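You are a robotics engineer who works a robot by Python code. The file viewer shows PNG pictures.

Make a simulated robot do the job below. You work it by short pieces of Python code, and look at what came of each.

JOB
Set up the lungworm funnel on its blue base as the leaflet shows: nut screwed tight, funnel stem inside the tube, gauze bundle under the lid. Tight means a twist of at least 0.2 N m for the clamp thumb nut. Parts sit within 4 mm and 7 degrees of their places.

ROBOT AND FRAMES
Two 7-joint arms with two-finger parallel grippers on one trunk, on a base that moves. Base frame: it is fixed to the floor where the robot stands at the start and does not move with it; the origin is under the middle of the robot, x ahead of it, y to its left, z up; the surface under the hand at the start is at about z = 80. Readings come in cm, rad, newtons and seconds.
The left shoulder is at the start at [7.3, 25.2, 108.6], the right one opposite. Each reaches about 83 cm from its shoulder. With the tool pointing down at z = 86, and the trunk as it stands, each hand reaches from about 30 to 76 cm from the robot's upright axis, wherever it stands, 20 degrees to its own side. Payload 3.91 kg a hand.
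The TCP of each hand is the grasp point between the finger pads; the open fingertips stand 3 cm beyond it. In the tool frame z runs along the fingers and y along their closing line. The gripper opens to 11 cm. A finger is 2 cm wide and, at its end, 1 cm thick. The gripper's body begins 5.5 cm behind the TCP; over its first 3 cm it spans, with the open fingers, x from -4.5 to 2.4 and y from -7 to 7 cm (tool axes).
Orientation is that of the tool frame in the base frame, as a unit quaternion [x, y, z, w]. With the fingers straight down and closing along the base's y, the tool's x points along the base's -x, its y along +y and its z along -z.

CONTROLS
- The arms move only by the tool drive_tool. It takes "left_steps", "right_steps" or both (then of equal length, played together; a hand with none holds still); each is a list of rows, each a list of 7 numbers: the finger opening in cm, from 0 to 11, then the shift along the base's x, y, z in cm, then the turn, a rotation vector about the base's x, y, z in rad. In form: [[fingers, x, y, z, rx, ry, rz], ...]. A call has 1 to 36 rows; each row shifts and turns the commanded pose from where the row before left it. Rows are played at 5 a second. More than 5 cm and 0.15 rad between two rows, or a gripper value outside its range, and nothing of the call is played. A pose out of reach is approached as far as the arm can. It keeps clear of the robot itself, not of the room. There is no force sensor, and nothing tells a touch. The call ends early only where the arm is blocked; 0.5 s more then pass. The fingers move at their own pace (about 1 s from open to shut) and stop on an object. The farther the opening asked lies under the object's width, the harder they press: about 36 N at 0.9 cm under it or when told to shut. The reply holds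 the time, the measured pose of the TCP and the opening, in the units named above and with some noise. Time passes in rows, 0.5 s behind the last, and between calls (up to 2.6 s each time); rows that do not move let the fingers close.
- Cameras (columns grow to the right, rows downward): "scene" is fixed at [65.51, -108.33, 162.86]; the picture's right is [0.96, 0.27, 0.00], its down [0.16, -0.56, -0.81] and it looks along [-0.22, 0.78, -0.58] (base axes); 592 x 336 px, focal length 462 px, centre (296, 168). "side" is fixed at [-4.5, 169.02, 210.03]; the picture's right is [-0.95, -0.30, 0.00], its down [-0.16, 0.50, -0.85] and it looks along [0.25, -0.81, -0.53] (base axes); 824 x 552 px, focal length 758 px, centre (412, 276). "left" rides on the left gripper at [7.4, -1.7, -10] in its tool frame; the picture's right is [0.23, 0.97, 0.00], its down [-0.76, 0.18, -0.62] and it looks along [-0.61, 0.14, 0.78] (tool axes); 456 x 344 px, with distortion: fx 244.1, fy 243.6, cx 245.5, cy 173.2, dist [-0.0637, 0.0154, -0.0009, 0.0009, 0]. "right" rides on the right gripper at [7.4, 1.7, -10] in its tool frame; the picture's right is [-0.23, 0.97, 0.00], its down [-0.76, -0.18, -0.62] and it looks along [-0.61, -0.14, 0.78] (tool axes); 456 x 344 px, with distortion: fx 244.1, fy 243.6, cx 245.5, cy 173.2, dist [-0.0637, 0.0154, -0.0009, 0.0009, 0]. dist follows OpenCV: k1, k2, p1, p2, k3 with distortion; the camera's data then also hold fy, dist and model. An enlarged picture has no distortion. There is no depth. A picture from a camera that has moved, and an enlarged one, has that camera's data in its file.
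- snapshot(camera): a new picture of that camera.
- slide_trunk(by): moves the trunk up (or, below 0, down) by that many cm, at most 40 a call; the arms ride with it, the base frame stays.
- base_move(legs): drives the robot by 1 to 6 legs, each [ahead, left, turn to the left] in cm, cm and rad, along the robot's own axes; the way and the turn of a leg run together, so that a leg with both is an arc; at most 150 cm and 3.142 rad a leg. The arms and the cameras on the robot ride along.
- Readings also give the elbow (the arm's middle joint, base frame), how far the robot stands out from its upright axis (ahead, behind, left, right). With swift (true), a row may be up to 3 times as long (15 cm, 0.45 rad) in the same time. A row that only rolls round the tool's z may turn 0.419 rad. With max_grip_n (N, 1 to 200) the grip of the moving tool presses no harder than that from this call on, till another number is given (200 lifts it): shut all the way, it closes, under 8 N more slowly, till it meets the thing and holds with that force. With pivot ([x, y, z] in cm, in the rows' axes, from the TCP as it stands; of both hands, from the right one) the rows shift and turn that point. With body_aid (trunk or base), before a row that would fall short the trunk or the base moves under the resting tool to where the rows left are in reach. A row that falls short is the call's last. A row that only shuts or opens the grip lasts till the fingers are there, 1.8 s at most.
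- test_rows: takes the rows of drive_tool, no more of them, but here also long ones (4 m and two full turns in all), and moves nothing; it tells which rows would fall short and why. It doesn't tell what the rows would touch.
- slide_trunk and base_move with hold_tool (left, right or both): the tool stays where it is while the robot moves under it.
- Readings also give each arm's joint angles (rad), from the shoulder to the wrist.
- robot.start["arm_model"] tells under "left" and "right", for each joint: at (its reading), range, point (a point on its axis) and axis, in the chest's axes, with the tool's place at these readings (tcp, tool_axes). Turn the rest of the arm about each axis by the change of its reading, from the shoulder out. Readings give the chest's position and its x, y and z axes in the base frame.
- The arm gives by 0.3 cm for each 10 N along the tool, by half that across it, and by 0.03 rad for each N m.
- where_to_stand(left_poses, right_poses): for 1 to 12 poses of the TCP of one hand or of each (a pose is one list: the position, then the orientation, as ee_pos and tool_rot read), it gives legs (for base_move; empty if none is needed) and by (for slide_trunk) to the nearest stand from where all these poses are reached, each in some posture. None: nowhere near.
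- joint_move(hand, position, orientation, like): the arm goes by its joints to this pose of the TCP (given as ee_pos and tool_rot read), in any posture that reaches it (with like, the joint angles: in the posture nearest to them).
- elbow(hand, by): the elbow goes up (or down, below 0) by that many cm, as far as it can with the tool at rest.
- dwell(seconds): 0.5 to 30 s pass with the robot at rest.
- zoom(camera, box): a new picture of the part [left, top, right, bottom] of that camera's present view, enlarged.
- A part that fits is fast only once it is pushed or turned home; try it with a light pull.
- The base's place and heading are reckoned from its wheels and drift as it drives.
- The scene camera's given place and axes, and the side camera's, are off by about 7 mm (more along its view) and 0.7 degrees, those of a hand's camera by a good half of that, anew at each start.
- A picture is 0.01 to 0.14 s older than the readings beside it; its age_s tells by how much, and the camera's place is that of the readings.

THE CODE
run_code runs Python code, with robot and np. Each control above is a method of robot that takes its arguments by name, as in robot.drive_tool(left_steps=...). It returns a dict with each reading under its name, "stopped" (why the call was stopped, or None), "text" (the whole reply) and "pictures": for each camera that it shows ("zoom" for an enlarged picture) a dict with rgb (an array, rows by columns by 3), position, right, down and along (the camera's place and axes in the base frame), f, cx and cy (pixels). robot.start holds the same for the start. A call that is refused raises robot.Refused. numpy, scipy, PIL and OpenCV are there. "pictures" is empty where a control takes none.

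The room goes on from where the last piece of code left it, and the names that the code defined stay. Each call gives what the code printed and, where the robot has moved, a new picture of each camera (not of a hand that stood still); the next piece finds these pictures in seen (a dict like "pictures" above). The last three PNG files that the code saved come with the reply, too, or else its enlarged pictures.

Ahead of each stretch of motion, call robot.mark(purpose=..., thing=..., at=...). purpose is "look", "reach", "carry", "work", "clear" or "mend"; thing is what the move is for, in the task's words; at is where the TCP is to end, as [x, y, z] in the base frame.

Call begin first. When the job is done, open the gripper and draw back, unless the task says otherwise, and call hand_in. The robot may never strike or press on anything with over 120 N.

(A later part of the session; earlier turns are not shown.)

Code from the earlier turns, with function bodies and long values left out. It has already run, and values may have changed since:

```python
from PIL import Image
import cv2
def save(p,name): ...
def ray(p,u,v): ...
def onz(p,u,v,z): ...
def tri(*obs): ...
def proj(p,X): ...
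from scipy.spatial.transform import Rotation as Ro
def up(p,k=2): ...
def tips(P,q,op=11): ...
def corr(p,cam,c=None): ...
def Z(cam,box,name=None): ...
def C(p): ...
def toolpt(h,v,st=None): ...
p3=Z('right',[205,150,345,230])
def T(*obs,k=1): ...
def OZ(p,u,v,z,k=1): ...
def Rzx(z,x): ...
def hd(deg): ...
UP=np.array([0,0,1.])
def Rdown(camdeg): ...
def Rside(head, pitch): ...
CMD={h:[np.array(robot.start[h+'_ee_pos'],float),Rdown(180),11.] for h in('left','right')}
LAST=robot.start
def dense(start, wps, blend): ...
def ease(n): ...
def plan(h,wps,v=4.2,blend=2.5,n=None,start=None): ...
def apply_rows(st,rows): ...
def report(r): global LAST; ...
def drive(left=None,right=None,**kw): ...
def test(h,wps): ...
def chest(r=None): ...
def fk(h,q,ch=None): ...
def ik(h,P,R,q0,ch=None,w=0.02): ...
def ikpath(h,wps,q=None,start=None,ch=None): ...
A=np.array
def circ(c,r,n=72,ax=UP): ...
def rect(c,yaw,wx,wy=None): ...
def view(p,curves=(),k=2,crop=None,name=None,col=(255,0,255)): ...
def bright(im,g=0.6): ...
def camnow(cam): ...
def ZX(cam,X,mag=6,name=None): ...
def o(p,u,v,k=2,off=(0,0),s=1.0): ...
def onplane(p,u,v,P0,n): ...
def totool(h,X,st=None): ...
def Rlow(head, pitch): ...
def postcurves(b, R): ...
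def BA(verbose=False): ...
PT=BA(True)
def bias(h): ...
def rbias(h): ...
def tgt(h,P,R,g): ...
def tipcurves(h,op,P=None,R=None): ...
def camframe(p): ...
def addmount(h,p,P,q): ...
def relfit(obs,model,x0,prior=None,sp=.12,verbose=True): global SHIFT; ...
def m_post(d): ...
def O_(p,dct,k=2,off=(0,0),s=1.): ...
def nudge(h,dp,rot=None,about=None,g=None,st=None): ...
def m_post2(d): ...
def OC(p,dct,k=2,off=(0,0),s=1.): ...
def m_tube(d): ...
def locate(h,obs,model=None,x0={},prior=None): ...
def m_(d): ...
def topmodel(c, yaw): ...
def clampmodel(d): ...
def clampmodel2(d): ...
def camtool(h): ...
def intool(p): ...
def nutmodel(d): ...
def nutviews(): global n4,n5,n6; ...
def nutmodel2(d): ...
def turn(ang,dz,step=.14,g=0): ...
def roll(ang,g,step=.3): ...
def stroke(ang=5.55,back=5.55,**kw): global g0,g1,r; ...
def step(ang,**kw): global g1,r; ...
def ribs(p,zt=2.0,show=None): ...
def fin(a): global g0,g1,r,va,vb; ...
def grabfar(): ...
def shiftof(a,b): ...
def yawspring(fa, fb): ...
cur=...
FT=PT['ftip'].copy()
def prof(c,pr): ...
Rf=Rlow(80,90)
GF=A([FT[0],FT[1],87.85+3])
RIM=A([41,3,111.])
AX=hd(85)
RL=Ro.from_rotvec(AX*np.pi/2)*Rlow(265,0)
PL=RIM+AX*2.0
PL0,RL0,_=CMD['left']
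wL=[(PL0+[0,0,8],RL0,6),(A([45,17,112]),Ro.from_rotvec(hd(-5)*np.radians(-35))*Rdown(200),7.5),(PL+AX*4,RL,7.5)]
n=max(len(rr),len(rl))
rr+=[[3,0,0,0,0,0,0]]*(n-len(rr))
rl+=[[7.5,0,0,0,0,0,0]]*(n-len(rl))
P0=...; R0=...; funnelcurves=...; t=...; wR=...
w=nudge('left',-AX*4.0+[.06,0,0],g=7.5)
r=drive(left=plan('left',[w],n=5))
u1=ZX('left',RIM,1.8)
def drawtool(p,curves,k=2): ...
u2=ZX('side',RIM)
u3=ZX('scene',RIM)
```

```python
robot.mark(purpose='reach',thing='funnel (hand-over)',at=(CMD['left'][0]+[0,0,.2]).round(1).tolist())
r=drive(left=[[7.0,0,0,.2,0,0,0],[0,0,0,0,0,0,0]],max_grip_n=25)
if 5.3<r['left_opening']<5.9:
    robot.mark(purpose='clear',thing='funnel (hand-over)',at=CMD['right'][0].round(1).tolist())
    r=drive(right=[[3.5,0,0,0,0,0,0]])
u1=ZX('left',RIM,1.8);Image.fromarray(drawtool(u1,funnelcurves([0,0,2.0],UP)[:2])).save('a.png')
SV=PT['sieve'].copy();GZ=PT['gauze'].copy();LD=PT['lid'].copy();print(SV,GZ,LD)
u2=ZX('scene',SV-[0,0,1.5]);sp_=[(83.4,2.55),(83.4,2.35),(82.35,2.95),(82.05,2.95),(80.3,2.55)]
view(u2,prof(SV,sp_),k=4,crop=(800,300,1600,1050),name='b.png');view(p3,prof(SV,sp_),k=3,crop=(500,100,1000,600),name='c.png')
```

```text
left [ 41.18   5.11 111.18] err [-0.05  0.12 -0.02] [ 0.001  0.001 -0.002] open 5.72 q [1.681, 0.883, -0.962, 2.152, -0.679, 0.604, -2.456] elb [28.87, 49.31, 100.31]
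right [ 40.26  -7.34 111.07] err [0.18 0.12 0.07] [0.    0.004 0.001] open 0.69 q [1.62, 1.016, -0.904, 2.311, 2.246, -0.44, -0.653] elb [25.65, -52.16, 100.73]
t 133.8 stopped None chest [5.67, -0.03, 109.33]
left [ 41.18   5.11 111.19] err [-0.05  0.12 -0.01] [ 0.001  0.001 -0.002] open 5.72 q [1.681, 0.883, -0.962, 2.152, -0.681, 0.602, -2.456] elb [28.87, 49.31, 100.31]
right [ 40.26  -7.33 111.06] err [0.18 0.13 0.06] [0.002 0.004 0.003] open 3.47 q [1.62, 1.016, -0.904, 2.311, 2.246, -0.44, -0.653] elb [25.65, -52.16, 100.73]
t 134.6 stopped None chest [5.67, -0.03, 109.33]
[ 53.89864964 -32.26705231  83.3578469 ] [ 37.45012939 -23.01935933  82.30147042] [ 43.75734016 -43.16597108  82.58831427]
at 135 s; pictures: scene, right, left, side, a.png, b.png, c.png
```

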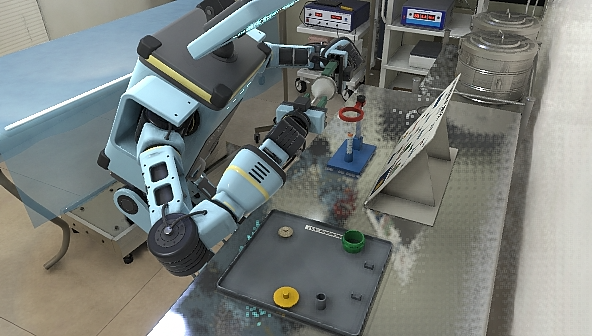

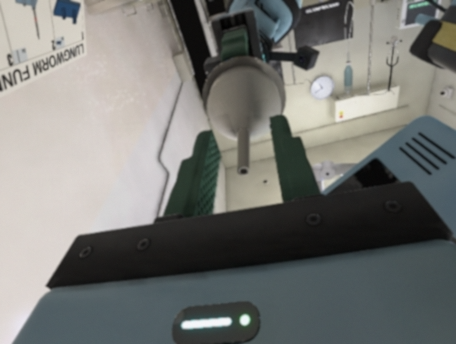

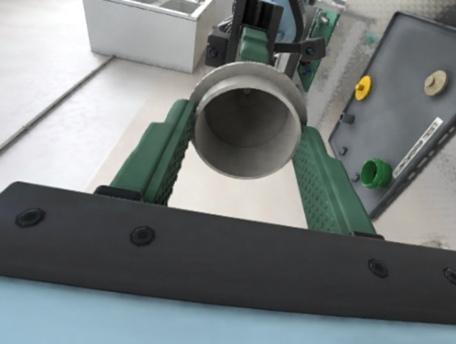

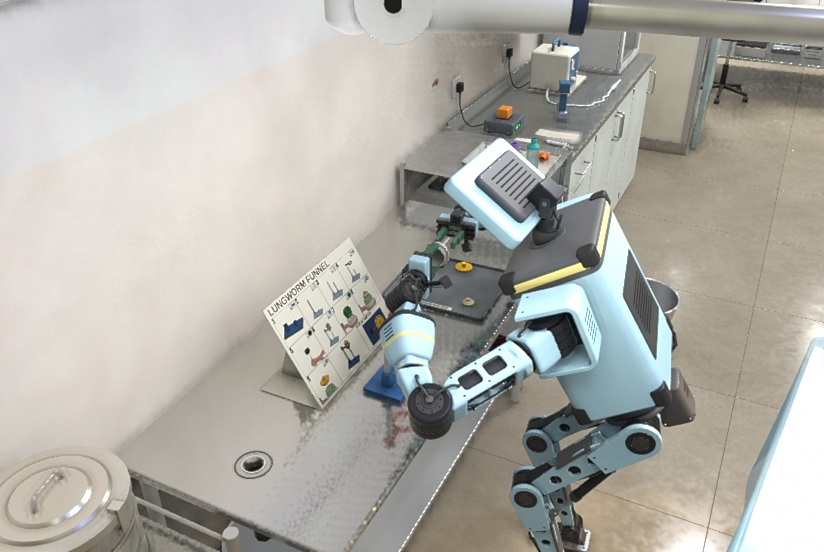

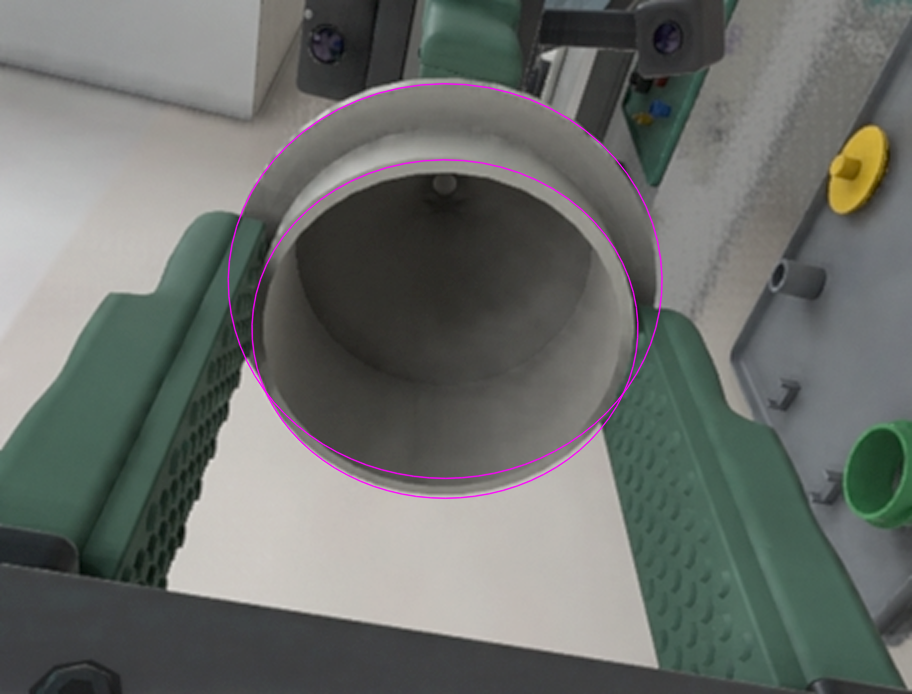

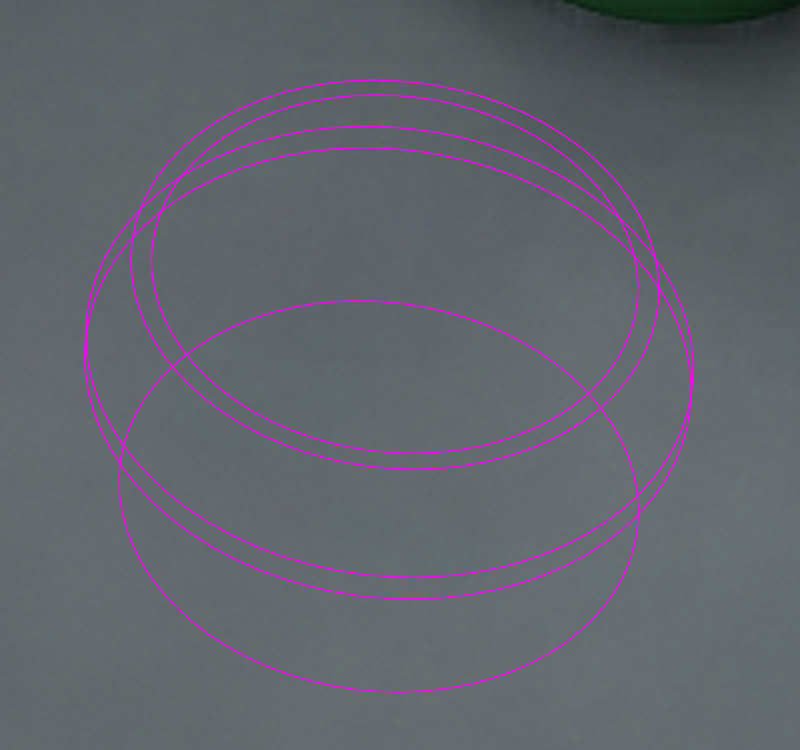

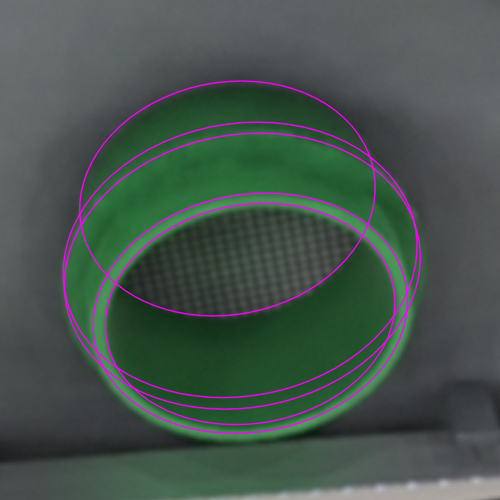

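```python
for h in ('left','right'):
    print(h, CMD[h][0].round(2), CMD[h][1].as_quat().round(3), CMD[h][2])
p=robot.snapshot(camera='scene')['pictures']['scene']
from PIL import Image
Image.fromarray(p['rgb']).resize((1184,672),Image.LANCZOS).save('s0.png')
p=robot.snapshot(camera='side')['pictures']['side']
Image.fromarray(p['rgb']).save('s1.png')
```

```text
left [ 41.23   4.99 111.2 ] [ 0.031  0.706 -0.706 -0.031] 0
right [ 40.08  -7.46 111.  ] [-0.478  0.521  0.478  0.521] 3.5
at 135 s; pictures: s0.png, s1.png
```

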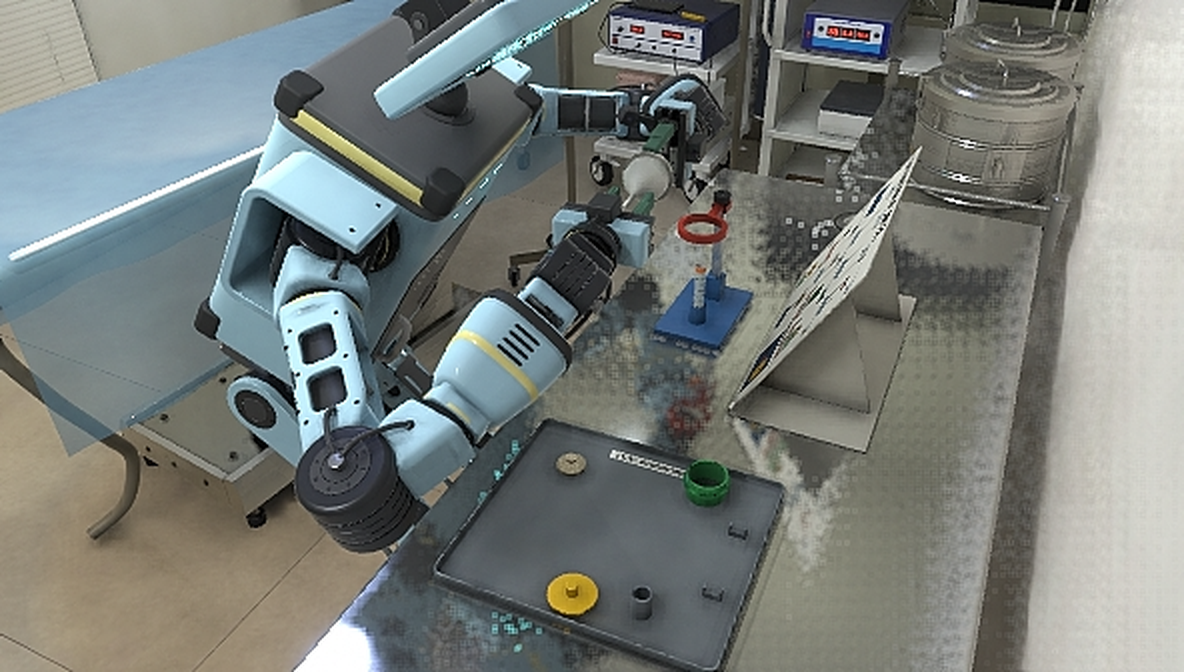

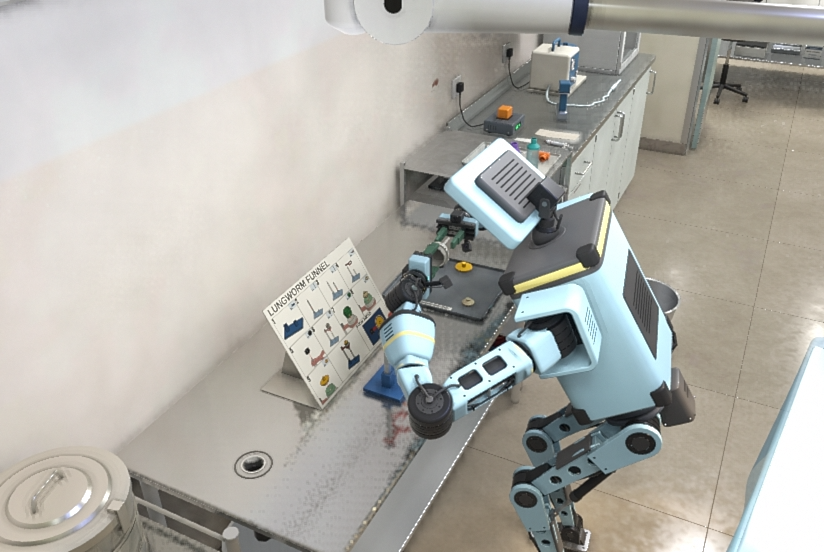

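```python
zs=ZX('scene',A([55,-26,82]),mag=6,name='a.png')
zl=Z('side',[270,280,400,400],name='b.png')
zg=Z('scene',[255,215,375,315],name='c.png')
print(zs['rgb'].shape,zl['rgb'].shape,zg['rgb'].shape)
print(OZ(p if False else zs,296,168,82))
```

```text
(336, 592, 3) (552, 824, 3) (336, 592, 3)
[ 54.95 -25.86  82.  ]
at 135 s; pictures: a.png, b.png, c.png
```

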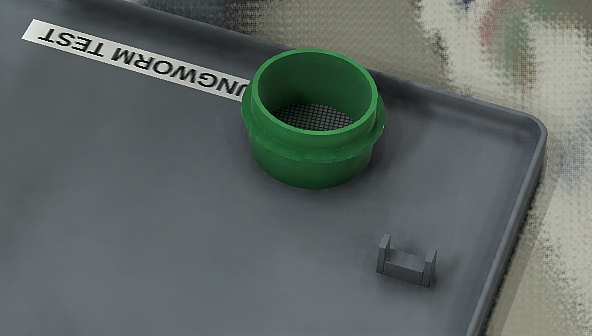

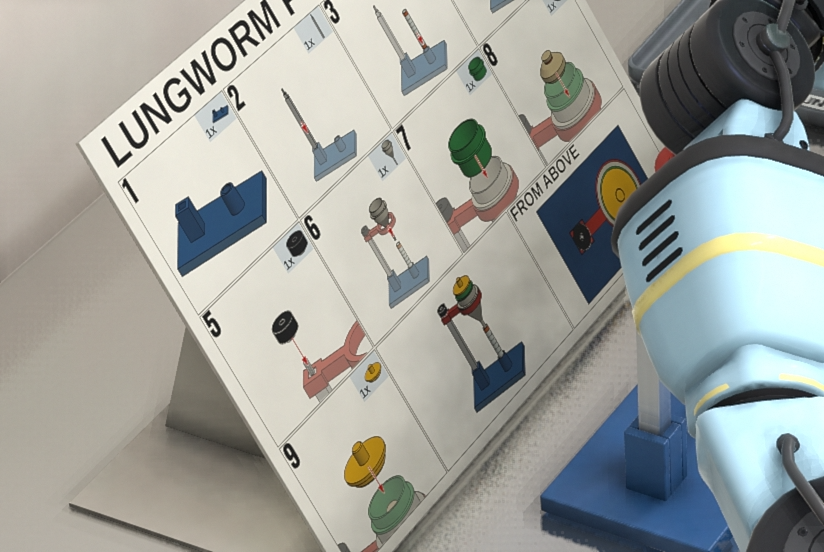

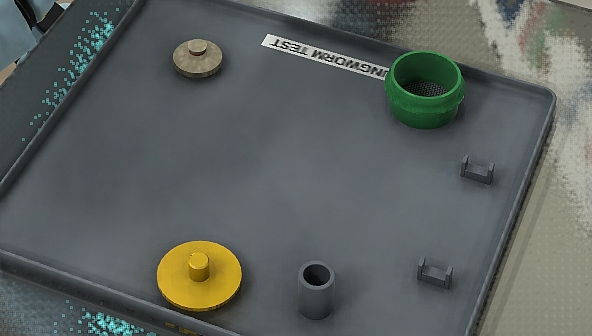

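```python
c=OZ(zs,314.5,92,83.4);print(c)
SV2=c
view(zs,prof(c,[(83.4,2.58),(83.4,2.35),(82.35,2.98),(82.05,2.98),(80.3,2.55)]),k=3,crop=(660,100,1230,620),name='a.png')
zg=ZX('scene',GZ,mag=6);zd=ZX('scene',LD,mag=6)
def crop_at(p,X,k,w,h):
    u,v=proj(C(p),X)[0];u=int(u*k);v=int(v*k);return (max(u-w,0),max(v-h,0),u+w,v+h)
im1=view(zg,[],k=4,crop=crop_at(zg,GZ,4,300,260));im2=view(zd,[],k=4,crop=crop_at(zd,LD-[0,0,1],4,360,260))
Image.fromarray(im1).save('b.png');Image.fromarray(im2).save('c.png')
print(crop_at(zg,GZ,4,300,260),crop_at(zd,LD-[0,0,1],4,360,260))
```

```text
[ 55.05 -22.71  83.4 ]
(886, 420, 1486, 940) (824, 489, 1544, 1009)
at 135 s; pictures: a.png, b.png, c.png
```

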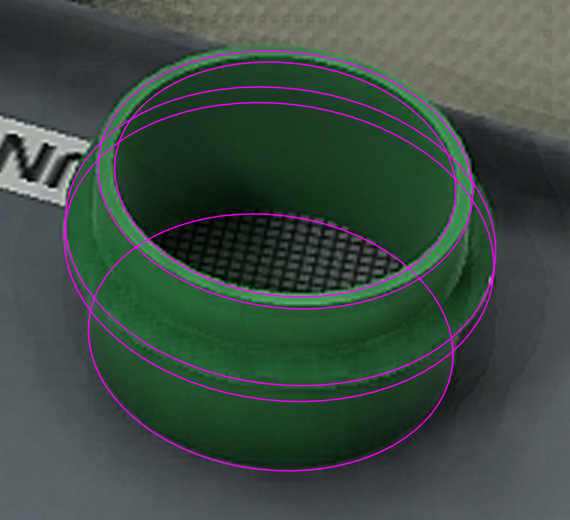

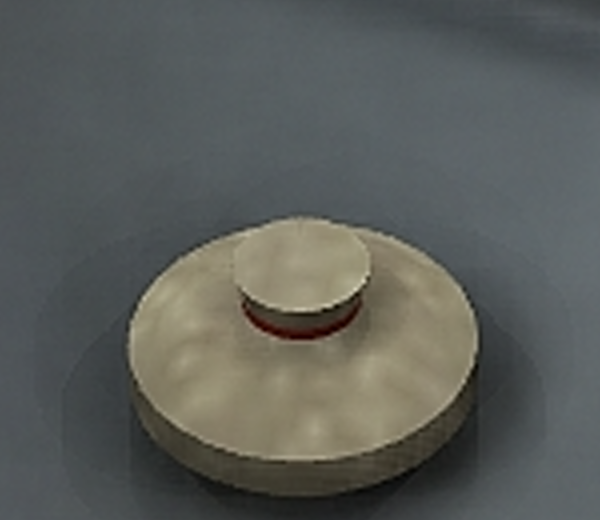

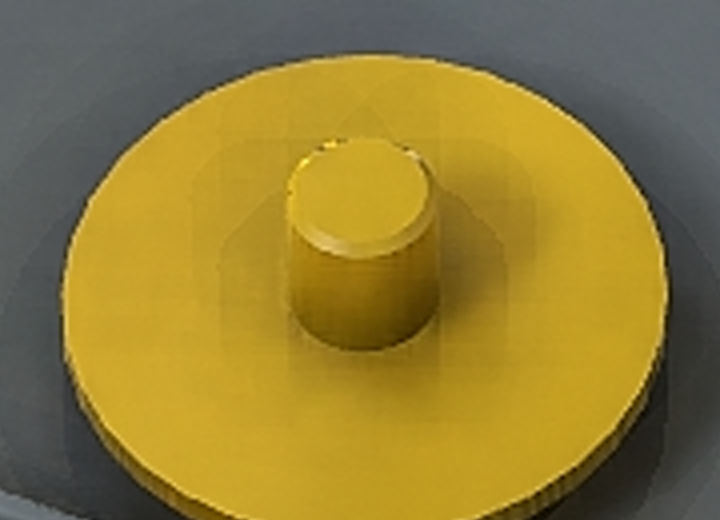

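```python
sg=ZX('side',GZ,mag=8);sd_=ZX('side',LD,mag=8)
cg=crop_at(sg,GZ-[0,0,1],4,260,220);cd=crop_at(sd_,LD-[0,0,1],4,320,240)
Image.fromarray(view(sg,[],k=4,crop=cg)).save('a.png');Image.fromarray(view(sd_,[],k=4,crop=cd)).save('b.png')
cd2=crop_at(zd,LD-[0,0,1.6],4,360,320)
Image.fromarray(view(zd,[],k=4,crop=cd2)).save('c.png')
print(cg,cd,cd2)
```

```text
(1376, 976, 1896, 1416) (1338, 934, 1978, 1414) (825, 472, 1545, 1112)
at 135 s; pictures: a.png, b.png, c.png
```

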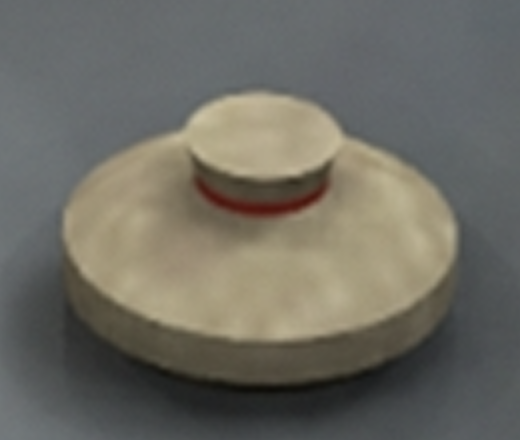

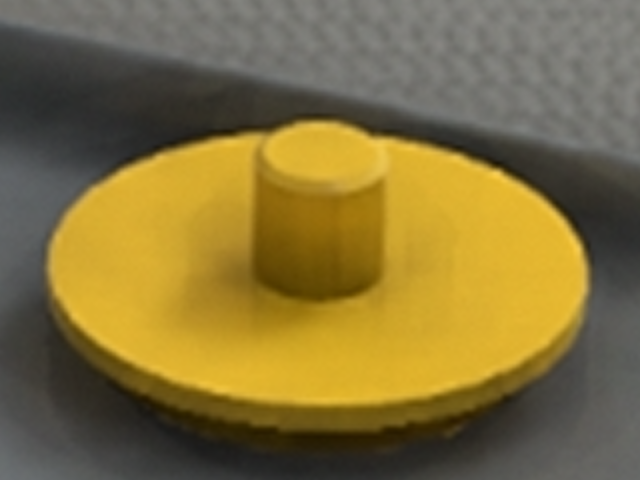

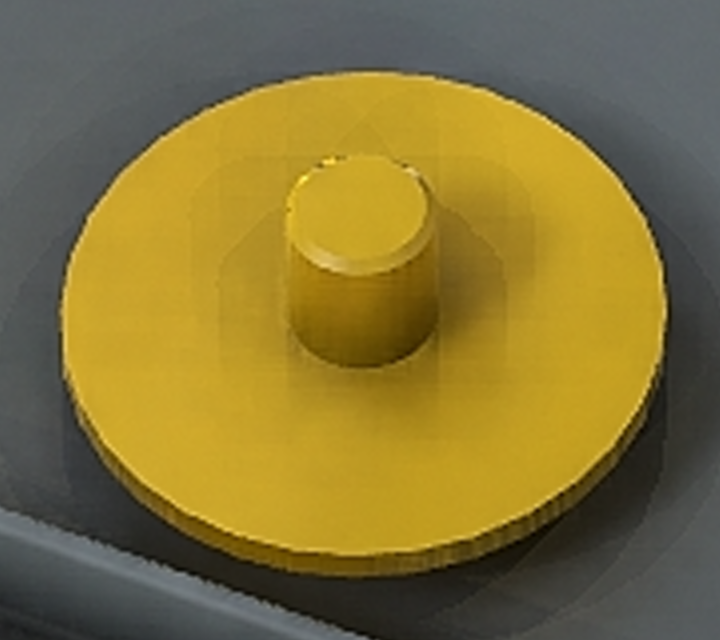

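```python
og=OC(zg,{'top':[(232,265),(301,218),(371,265),(301,311)],'tie':[(302,339)],'sh':[(128,342),(478,342),(303,460),(180,430),(430,425)],'bot':[(303,496)]},k=4,off=(886,420),s=.5)
og+=OC(sg,{'top':[(186,137),(265,93),(343,137),(265,179)],'tie':[(264,216)],'sh':[(62,232),(459,235),(262,340)],'bot':[(262,385)]},k=4,off=cg[:2],s=.7)
def gm(d):
    c=lambda z,r: circ([d['x'],d['y'],z],r,n=144)
    return dict(top=c(d['zt'],d['rt']),tie=c(d['zi'],d['rt']*.87),sh=c(d['zs'],d['rs']),bot=c(d['zb'],d['rs']))
G=relfit(og,gm,dict(x=37.45,y=-23,zt=82.3,rt=.75,zi=81.8,zs=81.1,rs=1.9,zb=80.5))
ol=OC(zd,{'top':[(286,214),(437,214),(362,274)],'kb':[(362,367)],'d':[(62,315),(666,310),(365,72),(365,553)],'db':[(365,577)]},k=4,off=cd2[:2],s=.5)
ol+=OC(sd_,{'top':[(256,160),(389,160),(322,195)],'kb':[(320,299)],'d':[(48,268),(590,272),(320,405)],'db':[(320,431)],'pl':[(320,448)]},k=4,off=cd[:2],s=.7)
def lm(d):
    c=lambda z,r: circ([d['x'],d['y'],z],r,n=144)
    return dict(top=c(d['zt'],d['rt']),kb=c(d['zd'],d['rt']),d=c(d['zd'],d['rd']),db=c(d['zb'],d['rd']),pl=c(d['zp'],2.28))
L=relfit(ol,lm,dict(x=43.76,y=-43.17,zt=82.5,rt=.7,zd=81.3,rd=2.8,zb=81.,zp=80.3))
```

```text
{'x': (37.455, 0.09), 'y': (-23.032, 0.134), 'zt': (82.282, 0.108), 'rt': (0.751, 0.01), 'zi': (81.793, 0.11), 'zs': (81.181, 0.11), 'rs': (1.906, 0.012), 'zb': (80.677, 0.11)}
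cam shifts {'scene': [-0.01, -0.0, -0.01], 'side': [0.01, 0.0, 0.01]}
[('sc', 'top', [0.0]), ('sc', 'top', [0.1]), ('sc', 'top', [0.0]), ('sc', 'top', [0.1]), ('sc', 'tie', [0.1]), ('sc', 'sh', [0.1]), ('sc', 'sh', [0.3]), ('sc', 'sh', [0.4]), ('sc', 'sh', [-0.2]), ('sc', 'sh', [-0.5]), ('sc', 'bot', [0.1]), ('si', 'top', [-0.0]), ('si', 'top', [-0.1]), ('si', 'top', [-0.2]), ('si', 'top', [-0.1]), ('si', 'tie', [-0.1]), ('si', 'sh', [-0.3]), ('si', 'sh', [-0.1]), ('si', 'sh', [0.2]), ('si', 'bot', [-0.1])]
{'x': (43.788, 0.089), 'y': (-43.193, 0.126), 'zt': (82.529, 0.113), 'rt': (0.69, 0.01), 'zd': (81.253, 0.112), 'rd': (2.793, 0.01), 'zb': (80.932, 0.114), 'zp': (80.422, 0.118)}
cam shifts {'scene': [0.0, 0.0, -0.02], 'side': [-0.0, -0.0, 0.02]}
[('sc', 'top', [-0.1]), ('sc', 'top', [-0.0]), ('sc', 'top', [0.1]), ('sc', 'kb', [-0.0]), ('sc', 'd', [0.1]), ('sc', 'd', [0.1]), ('sc', 'd', [0.2]), ('sc', 'd', [0.1]), ('sc', 'db', [-0.1]), ('si', 'top', [0.1]), ('si', 'top', [-0.0]), ('si', 'top', [-0.2]), ('si', 'kb', [0.3]), ('si', 'd', [-0.6]), ('si', 'd', [-0.4]), ('si', 'd', [-0.1]), ('si', 'db', [0.1]), ('si', 'pl', [-0.0])]
at 135 s; pictures: none, as the robot has not moved
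```

```python
SV=A([55.05,-22.71,83.4]);PT['sieve']=SV
P0=CMD['right'][0]
for head in (80,60,40,20):
    Rr=Rlow(head,90)
    wps=[(P0-AX*8,CMD['right'][1],3.5),(A([50,-23,103]),Rlow((85+head)/2,55),6),(SV+[0,0,6],Rr,7),(SV+[0,0,2.1],Rr,7),(SV+[0,0,10],Rr,5),(A([48,-3,108]),Rr,5),(A([46.9,14.1,108]),Rr,5),(A([46.9,14.1,103.5]),Rr,5)]
    print('HEAD',head)
    test('right',wps)
```

```text
HEAD 80
right hand would fall short: row 7, 8 (row 7: the arm would meet the robot's body; short by 2.6 cm and 0.0 rad; the last pose is in reach with the trunk moved by 10.0 cm; with body_aid the robot looks for a place from which the rows are in reach)
HEAD 60
right hand would fall short: row 7, 8 (row 7: the arm would meet the robot's body; short by 2.6 cm and 0.0 rad; the last pose is in reach with the trunk moved by 10.0 cm; with body_aid the robot looks for a place from which the rows are in reach)
HEAD 40
right hand would fall short: row 7, 8 (row 7: the arm would meet the robot's body; short by 2.6 cm and 0.0 rad; the last pose is in reach with the trunk moved by 10.0 cm; with body_aid the robot looks for a place from which the rows are in reach)
HEAD 20
right hand would fall short: row 7, 8 (row 7: the arm would meet the robot's body; short by 2.6 cm and 0.0 rad; the last pose is in reach with the trunk moved by 10.0 cm; with body_aid the robot looks for a place from which the rows are in reach)
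at 135 s; pictures: scene, side
```

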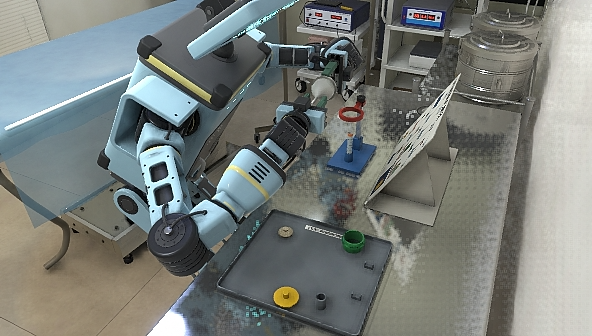

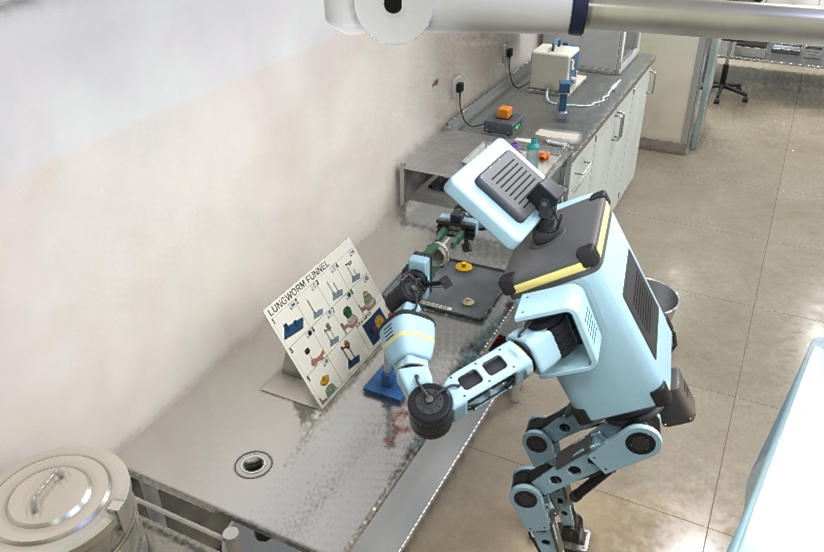

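```python
def pose(P,R): return list(map(float,P))+list(map(float,R.as_quat()))
Rr=Rlow(70,90)
ps=[pose(X,Rr) for X in (SV+[0,0,2.1],A([37.45,-23.03,84.7]),A([43.79,-43.19,84.4]),A([46.9,14.1,108]),A([46.9,14.1,103]))]
r=robot.where_to_stand(right_poses=ps);print(r['text'])
for head in (80,60):
  for pitch in (84,81,78,75):
    Rr=Rlow(head,pitch)
    wps=[(P0-AX*8,CMD['right'][1],3.5),(A([50,-23,103]),Rlow((85+head)/2,55),6),(SV+[0,0,6],Rr,7),(SV+[0,0,2.1],Rr,7),(SV+[0,0,10],Rr,5),(A([48,-3,108]),Rr,5),(A([46.9,14.1,108]),Rr,5),(A([46.9,14.1,103.]),Rr,5)]
    print('HEAD',head,pitch,end=' ')
    test('right',wps)
print(LAST['text'] if 'text' in LAST else LAST.keys())
```

```text
legs: [[0.0, 15.0, 0.0]]
by: 0.0
HEAD 80 84 right hand would fall short: row 8 (row 8: the arm would meet the other arm; short by 1.2 cm and 0.0 rad; the last pose is in reach with the trunk moved by -5.0 cm; with body_aid the robot looks for a place from which the rows are in reach)
HEAD 80 81 right hand would fall short: row 8 (row 8: the arm would meet the other arm; short by 1.3 cm and 0.0 rad; the last pose is in reach with the trunk moved by -5.0 cm; with body_aid the robot looks for a place from which the rows are in reach)
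HEAD 80 78 right hand would fall short: row 8 (row 8: the arm would meet the other arm; short by 1.5 cm and 0.0 rad; the last pose is in reach with the trunk moved by -5.0 cm; with body_aid the robot looks for a place from which the rows are in reach)
HEAD 80 75 right hand would fall short: row 8 (row 8: the arm would meet the other arm; short by 1.7 cm and 0.0 rad; the last pose is in reach with the trunk moved by -5.0 cm; with body_aid the robot looks for a place from which the rows are in reach)
HEAD 60 84 right hand would fall short: row 7, 8 (row 7: the arm would meet the robot's body; short by 0.7 cm and 0.0 rad; the last pose is in reach with the trunk moved by 10.0 cm; with body_aid the robot looks for a place from which the rows are in reach)
HEAD 60 81 right hand would fall short: row 8 (row 8: the arm would meet the other arm; short by 4.9 cm and 0.0 rad; the last pose is in reach with the trunk moved by -5.0 cm; with body_aid the robot looks for a place from which the rows are in reach)
HEAD 60 78 right hand would fall short: row 8 (row 8: the arm would meet the other arm; short by 4.8 cm and 0.0 rad; the last pose is in reach with the trunk moved by -5.0 cm; with body_aid the robot looks for a place from which the rows are in reach)
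HEAD 60 75 right hand would fall short: row 8 (row 8: the arm would meet the other arm; short by 4.4 cm and 0.0 rad; the last pose is in reach with the trunk moved by -5.0 cm; with body_aid the robot looks for a place from which the rows are in reach)
clock: 134.6
left_ee_pos: [41.18, 5.11, 111.19]
left_tool_rot: [0.031, 0.707, -0.706, -0.032]
left_opening: 5.72
left_joint angles: [1.681, 0.883, -0.962, 2.152, -0.681, 0.602, -2.456]
left_elbow: [28.87, 49.31, 100.31]
right_ee_pos: [40.26, -7.33, 111.06]
right_tool_rot: [-0.477, 0.521, 0.48, 0.52]
right_opening: 3.47
right_joint angles: [1.62, 1.016, -0.904, 2.311, 2.246, -0.44, -0.653]
right_elbow: [25.65, -52.16, 100.73]
right joints allow a turn about the tool's z of: [4.189, -2.618]
trunk travel left (down, up): [-34.5, 16.9]
robot x, y, heading: [0.36, 0.13, -0.006]
stands out: [48.6, 30.7, 56.9, 59.6]
chest position: [5.67, -0.03, 109.33]
chest axes: [[0.8578, 0.0, -0.514], [0.0, 1.0, 0.0], [0.514, 0.0, 0.8578]]
at 135 s; pictures: scene, side
```

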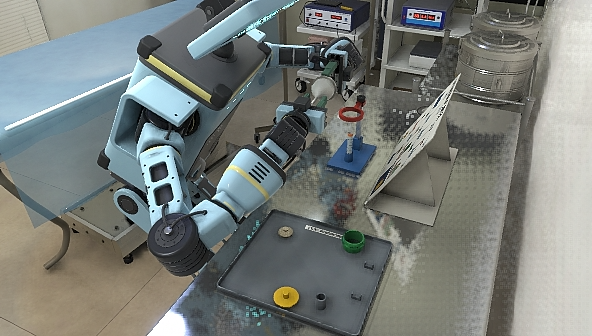

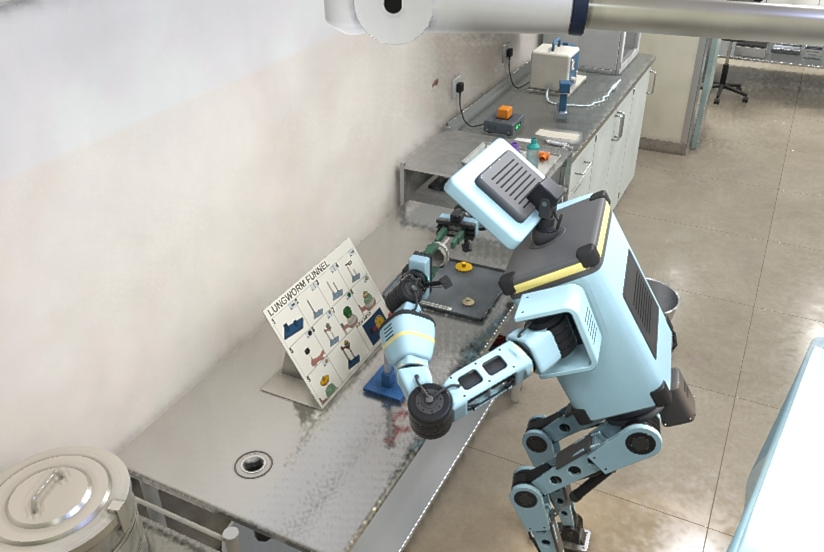

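```python
RLD=Ro.from_rotvec(hd(-5)*np.pi/2)*RL
print(RLD.as_matrix().round(3))
PL=CMD['left'][0]
wl=[(A([44,10,113.5]),Ro.from_rotvec(hd(-5)*np.pi/4)*RL,0),(A([46.9,14.1,113.2]),RLD,0),(A([46.9,14.1,108]),RLD,0),(A([46.9,14.1,102.2]),RLD,0)]
test('left',wl)
ikpath('left',wl);
```

```text
[[-0.996  0.087  0.   ]
 [ 0.087  0.996 -0.   ]
 [-0.    -0.    -1.   ]]
every row is in reach
left [ 44.   10.  113.5] err 0.0 q [ 2.28  0.82 -1.2   1.9  -0.92  1.29 -2.04] elb [ 32.  48. 114.] wr [ 45.  23. 127.]
left [ 46.9  14.1 113.2] err 0.0 q [ 2.57  0.55 -1.45  1.67 -1.13  1.88 -2.02] elb [ 34.  40. 122.] wr [ 47.  14. 132.]
left [ 46.9  14.1 108. ] err 0.0 q [ 2.49  0.59 -1.49  1.78 -1.2   1.79 -1.99] elb [ 35.  41. 119.] wr [ 47.  14. 127.]
left [ 46.9  14.1 102.2] err 0.0 q [ 2.4   0.62 -1.54  1.86 -1.29  1.69 -1.97] elb [ 35.  42. 117.] wr [ 47.  14. 121.]
at 135 s; pictures: scene, side
```

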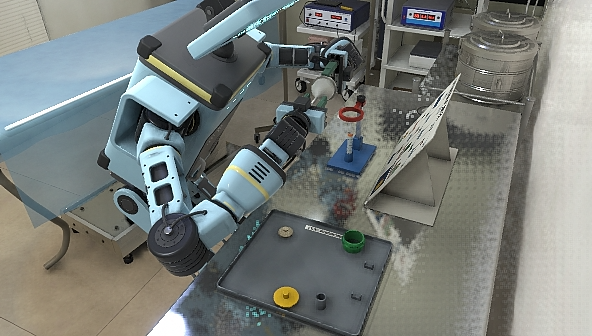

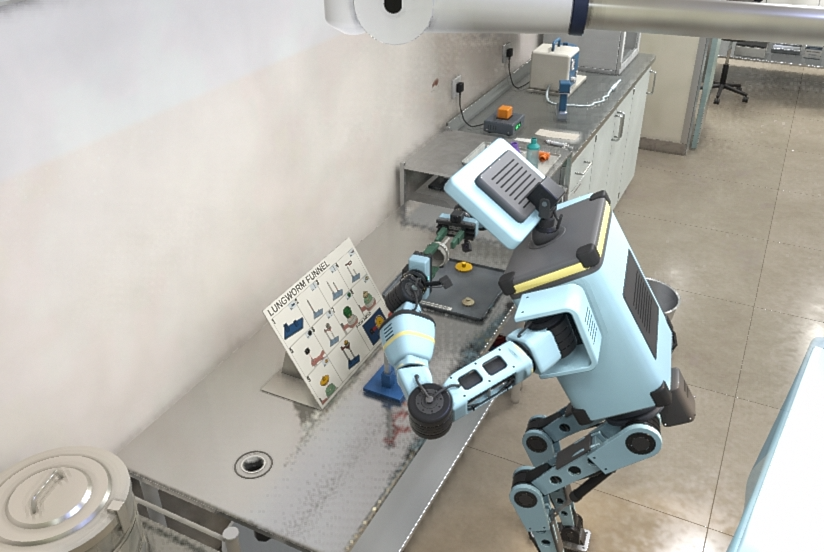

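```python
P0,R0,_=CMD['right']
wr=[(P0-AX*6.5,R0,3.5),(A([41,-20,107]),Rlow(82,45),5)]
test('right',wr)
rr=plan('right',wr,v=4.0,blend=1.5)
rl=plan('left',wl[:2],v=4.0,blend=4)
st=CMD['right'];
for i,r_ in enumerate(rr):
    st=apply_rows(st,[r_]);print(i,st[0].round(1),round(float(np.degrees((st[1]*R0.inv()).magnitude()))))
print(len(rl))
```

```text
every row is in reach
0 [ 40.   -8.4 111. ] 0
1 [ 39.8 -10.4 111. ] 0
2 [ 39.6 -13.3 111. ] 0
3 [ 39.7 -14.8 110.5] 6
4 [ 40.  -15.7 109.8] 13
5 [ 40.2 -16.7 109.2] 20
6 [ 40.4 -17.6 108.6] 27
7 [ 40.7 -18.6 107.9] 34
8 [ 40.8 -19.3 107.5] 40
9 [ 40.9 -19.8 107.2] 43
10 [ 41. -20. 107.] 45
16
at 135 s; pictures: scene, side
```

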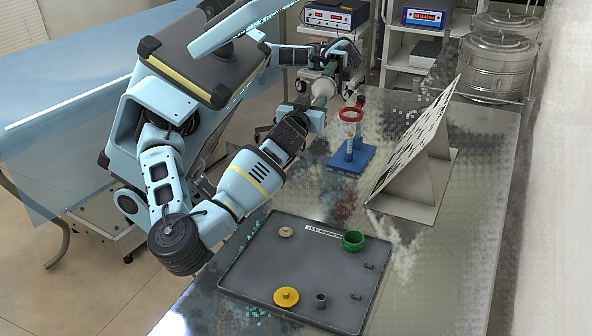

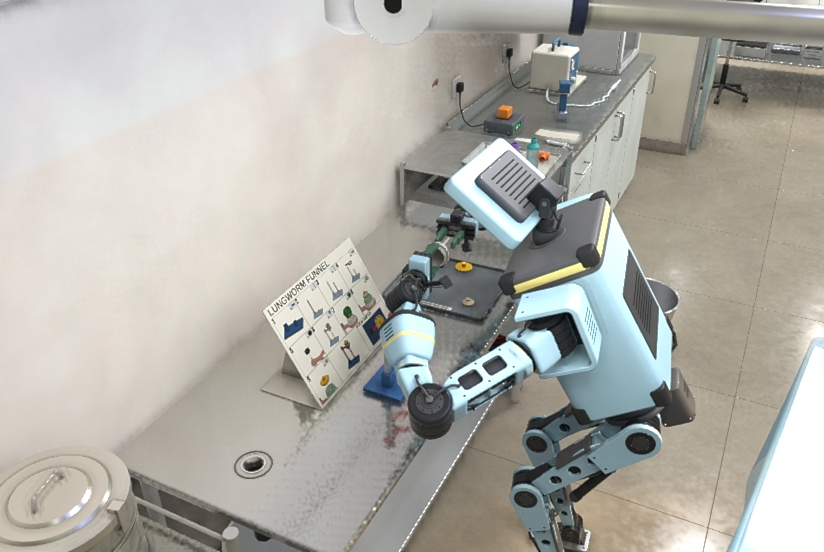

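```python
wl2=[wl[0],(A([46.9,14.1,113.4]),RLD,0),(A([46.9,14.1,105.6]),RLD,0)]
rl=plan('left',wl2,v=4.0,blend=2.0)
st=CMD['left']
for i,r_ in enumerate(rl):
    st=apply_rows(st,[r_]);tip=st[0]+st[1].apply([0,0,13.1])
    if i>10: print(i,st[0].round(1),tip.round(1))
rl=[[0,0,0,0,0,0,0]]*4+rl
print(robot.test_rows(left_steps=rl,right_steps=rr+[[5,0,0,0,0,0,0]]*(len(rl)-len(rr)))['text'])
robot.mark(purpose='carry',thing='funnel',at=[46.9,14.1,105.6])
r=drive(left=rl,right=rr)
```

```text
11 [ 45.8  12.5 113.4] [ 45.5   8.7 100.9]
12 [ 46.2  13.2 113.4] [ 46.   10.8 100.5]
13 [ 46.7  13.8 113.4] [ 46.6  13.  100.3]
14 [ 46.9  14.1 111.4] [46.9 14.1 98.3]
15 [ 46.9  14.1 108.5] [46.9 14.1 95.4]
16 [ 46.9  14.1 106.6] [46.9 14.1 93.5]
17 [ 46.9  14.1 105.6] [46.9 14.1 92.5]
every row is in reach
left [ 46.79  14.09 105.42] err [-0.11 -0.01 -0.18] [-0.    -0.002 -0.003] open 5.72 q [2.473, 0.609, -1.525, 1.822, -1.222, 1.735, -1.983] elb [34.27, 41.74, 118.45]
right [ 41.05 -19.76 106.93] err [ 0.05  0.24 -0.07] [0.003 0.002 0.001] open 4.97 q [1.892, 1.178, -0.883, 2.176, 2.091, -1.285, -0.387] elb [22.24, -55.33, 106.61]
t 139.4 stopped None chest [5.68, 0.03, 109.14]
at 139 s; pictures: scene, right, left, side
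```

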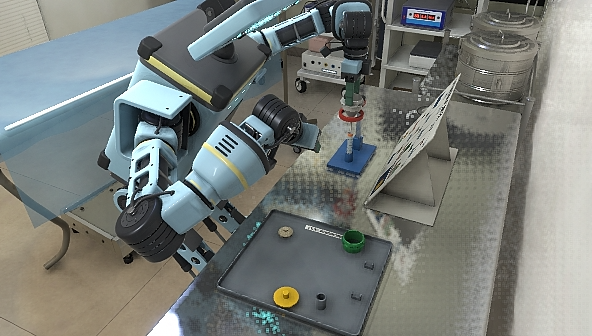

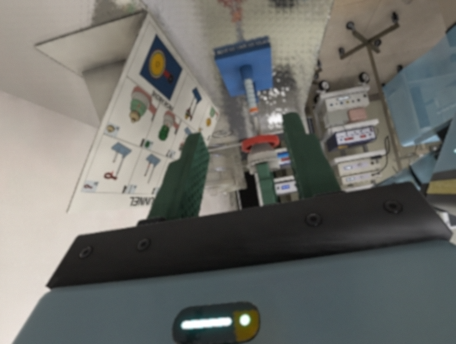

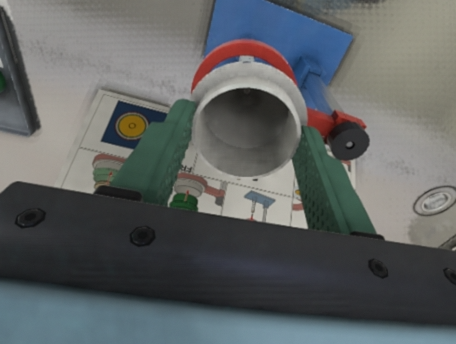

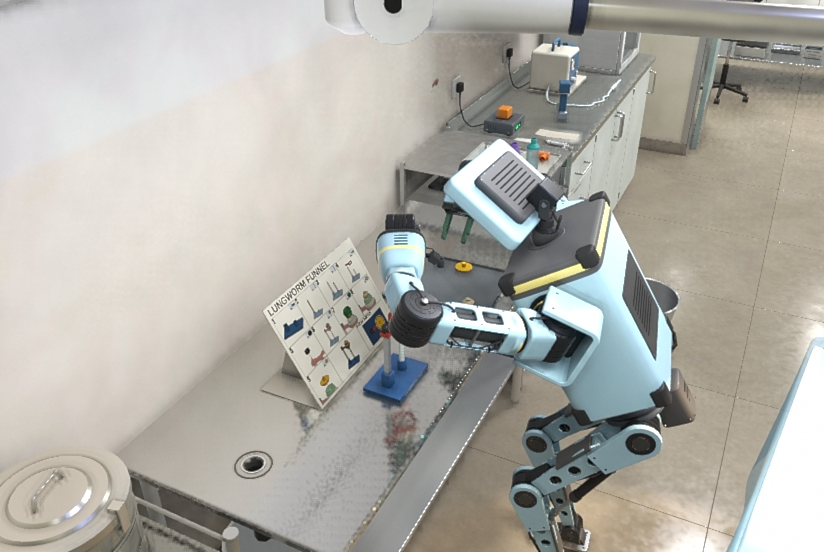

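```python
X=A([46.9,14.1,95.5])
z1=ZX('scene',X,mag=6);z2=ZX('right',X,mag=6);z3=ZX('left',A([46.9,14.1,94]),mag=4);z4=ZX('side',A([46.9,14.1,92]),mag=10)
c1=crop_at(z1,X,3,260,380);c2=crop_at(z2,X,3,260,420)
Image.fromarray(view(z1,[],k=3,crop=c1)).save('a.png');Image.fromarray(view(z2,[],k=3,crop=c2)).save('b.png')
Image.fromarray(np.hstack([view(z3,[],k=2),cv2.resize(z4['rgb'],(1027,688))])).save('c.png');print(c1,c2)
```

```text
Traceback (most recent call last):
  File "code98", line 5, in <module>
    Image.fromarray(np.hstack([view(z3,[],k=2),cv2.resize(z4['rgb'],(1027,688))])).save('c.png');print(c1,c2)
                    ~~~~~~~~~^^^^^^^^^^^^^^^^^^^^^^^^^^^^^^^^^^^^^^^^^^^^^^^^^^^^
ValueError: all the input array dimensions except for the concatenation axis must match exactly, but along dimension 0, the array at index 0 has size 694 and the array at index 1 has size 688
at 139 s; pictures: a.png, b.png
```

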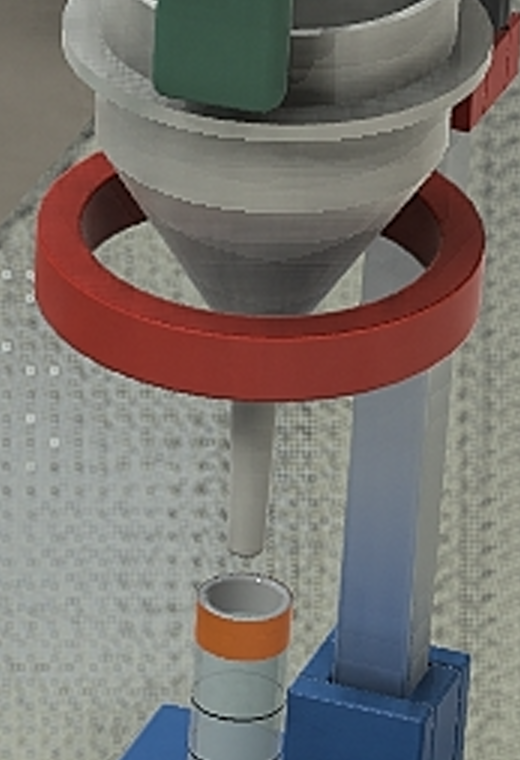

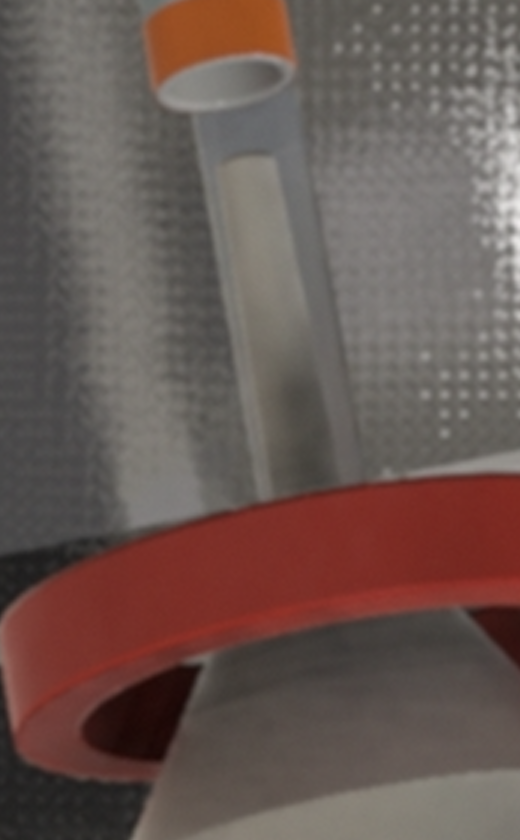

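```python
Image.fromarray(view(z3,[],k=2)).save('c.png');print(c1,c2)
Image.fromarray(view(z4,[],k=1)).save('a.png')
```

```text
(625, 123, 1145, 883) (402, 86, 922, 926)
at 139 s; pictures: c.png, a.png
```

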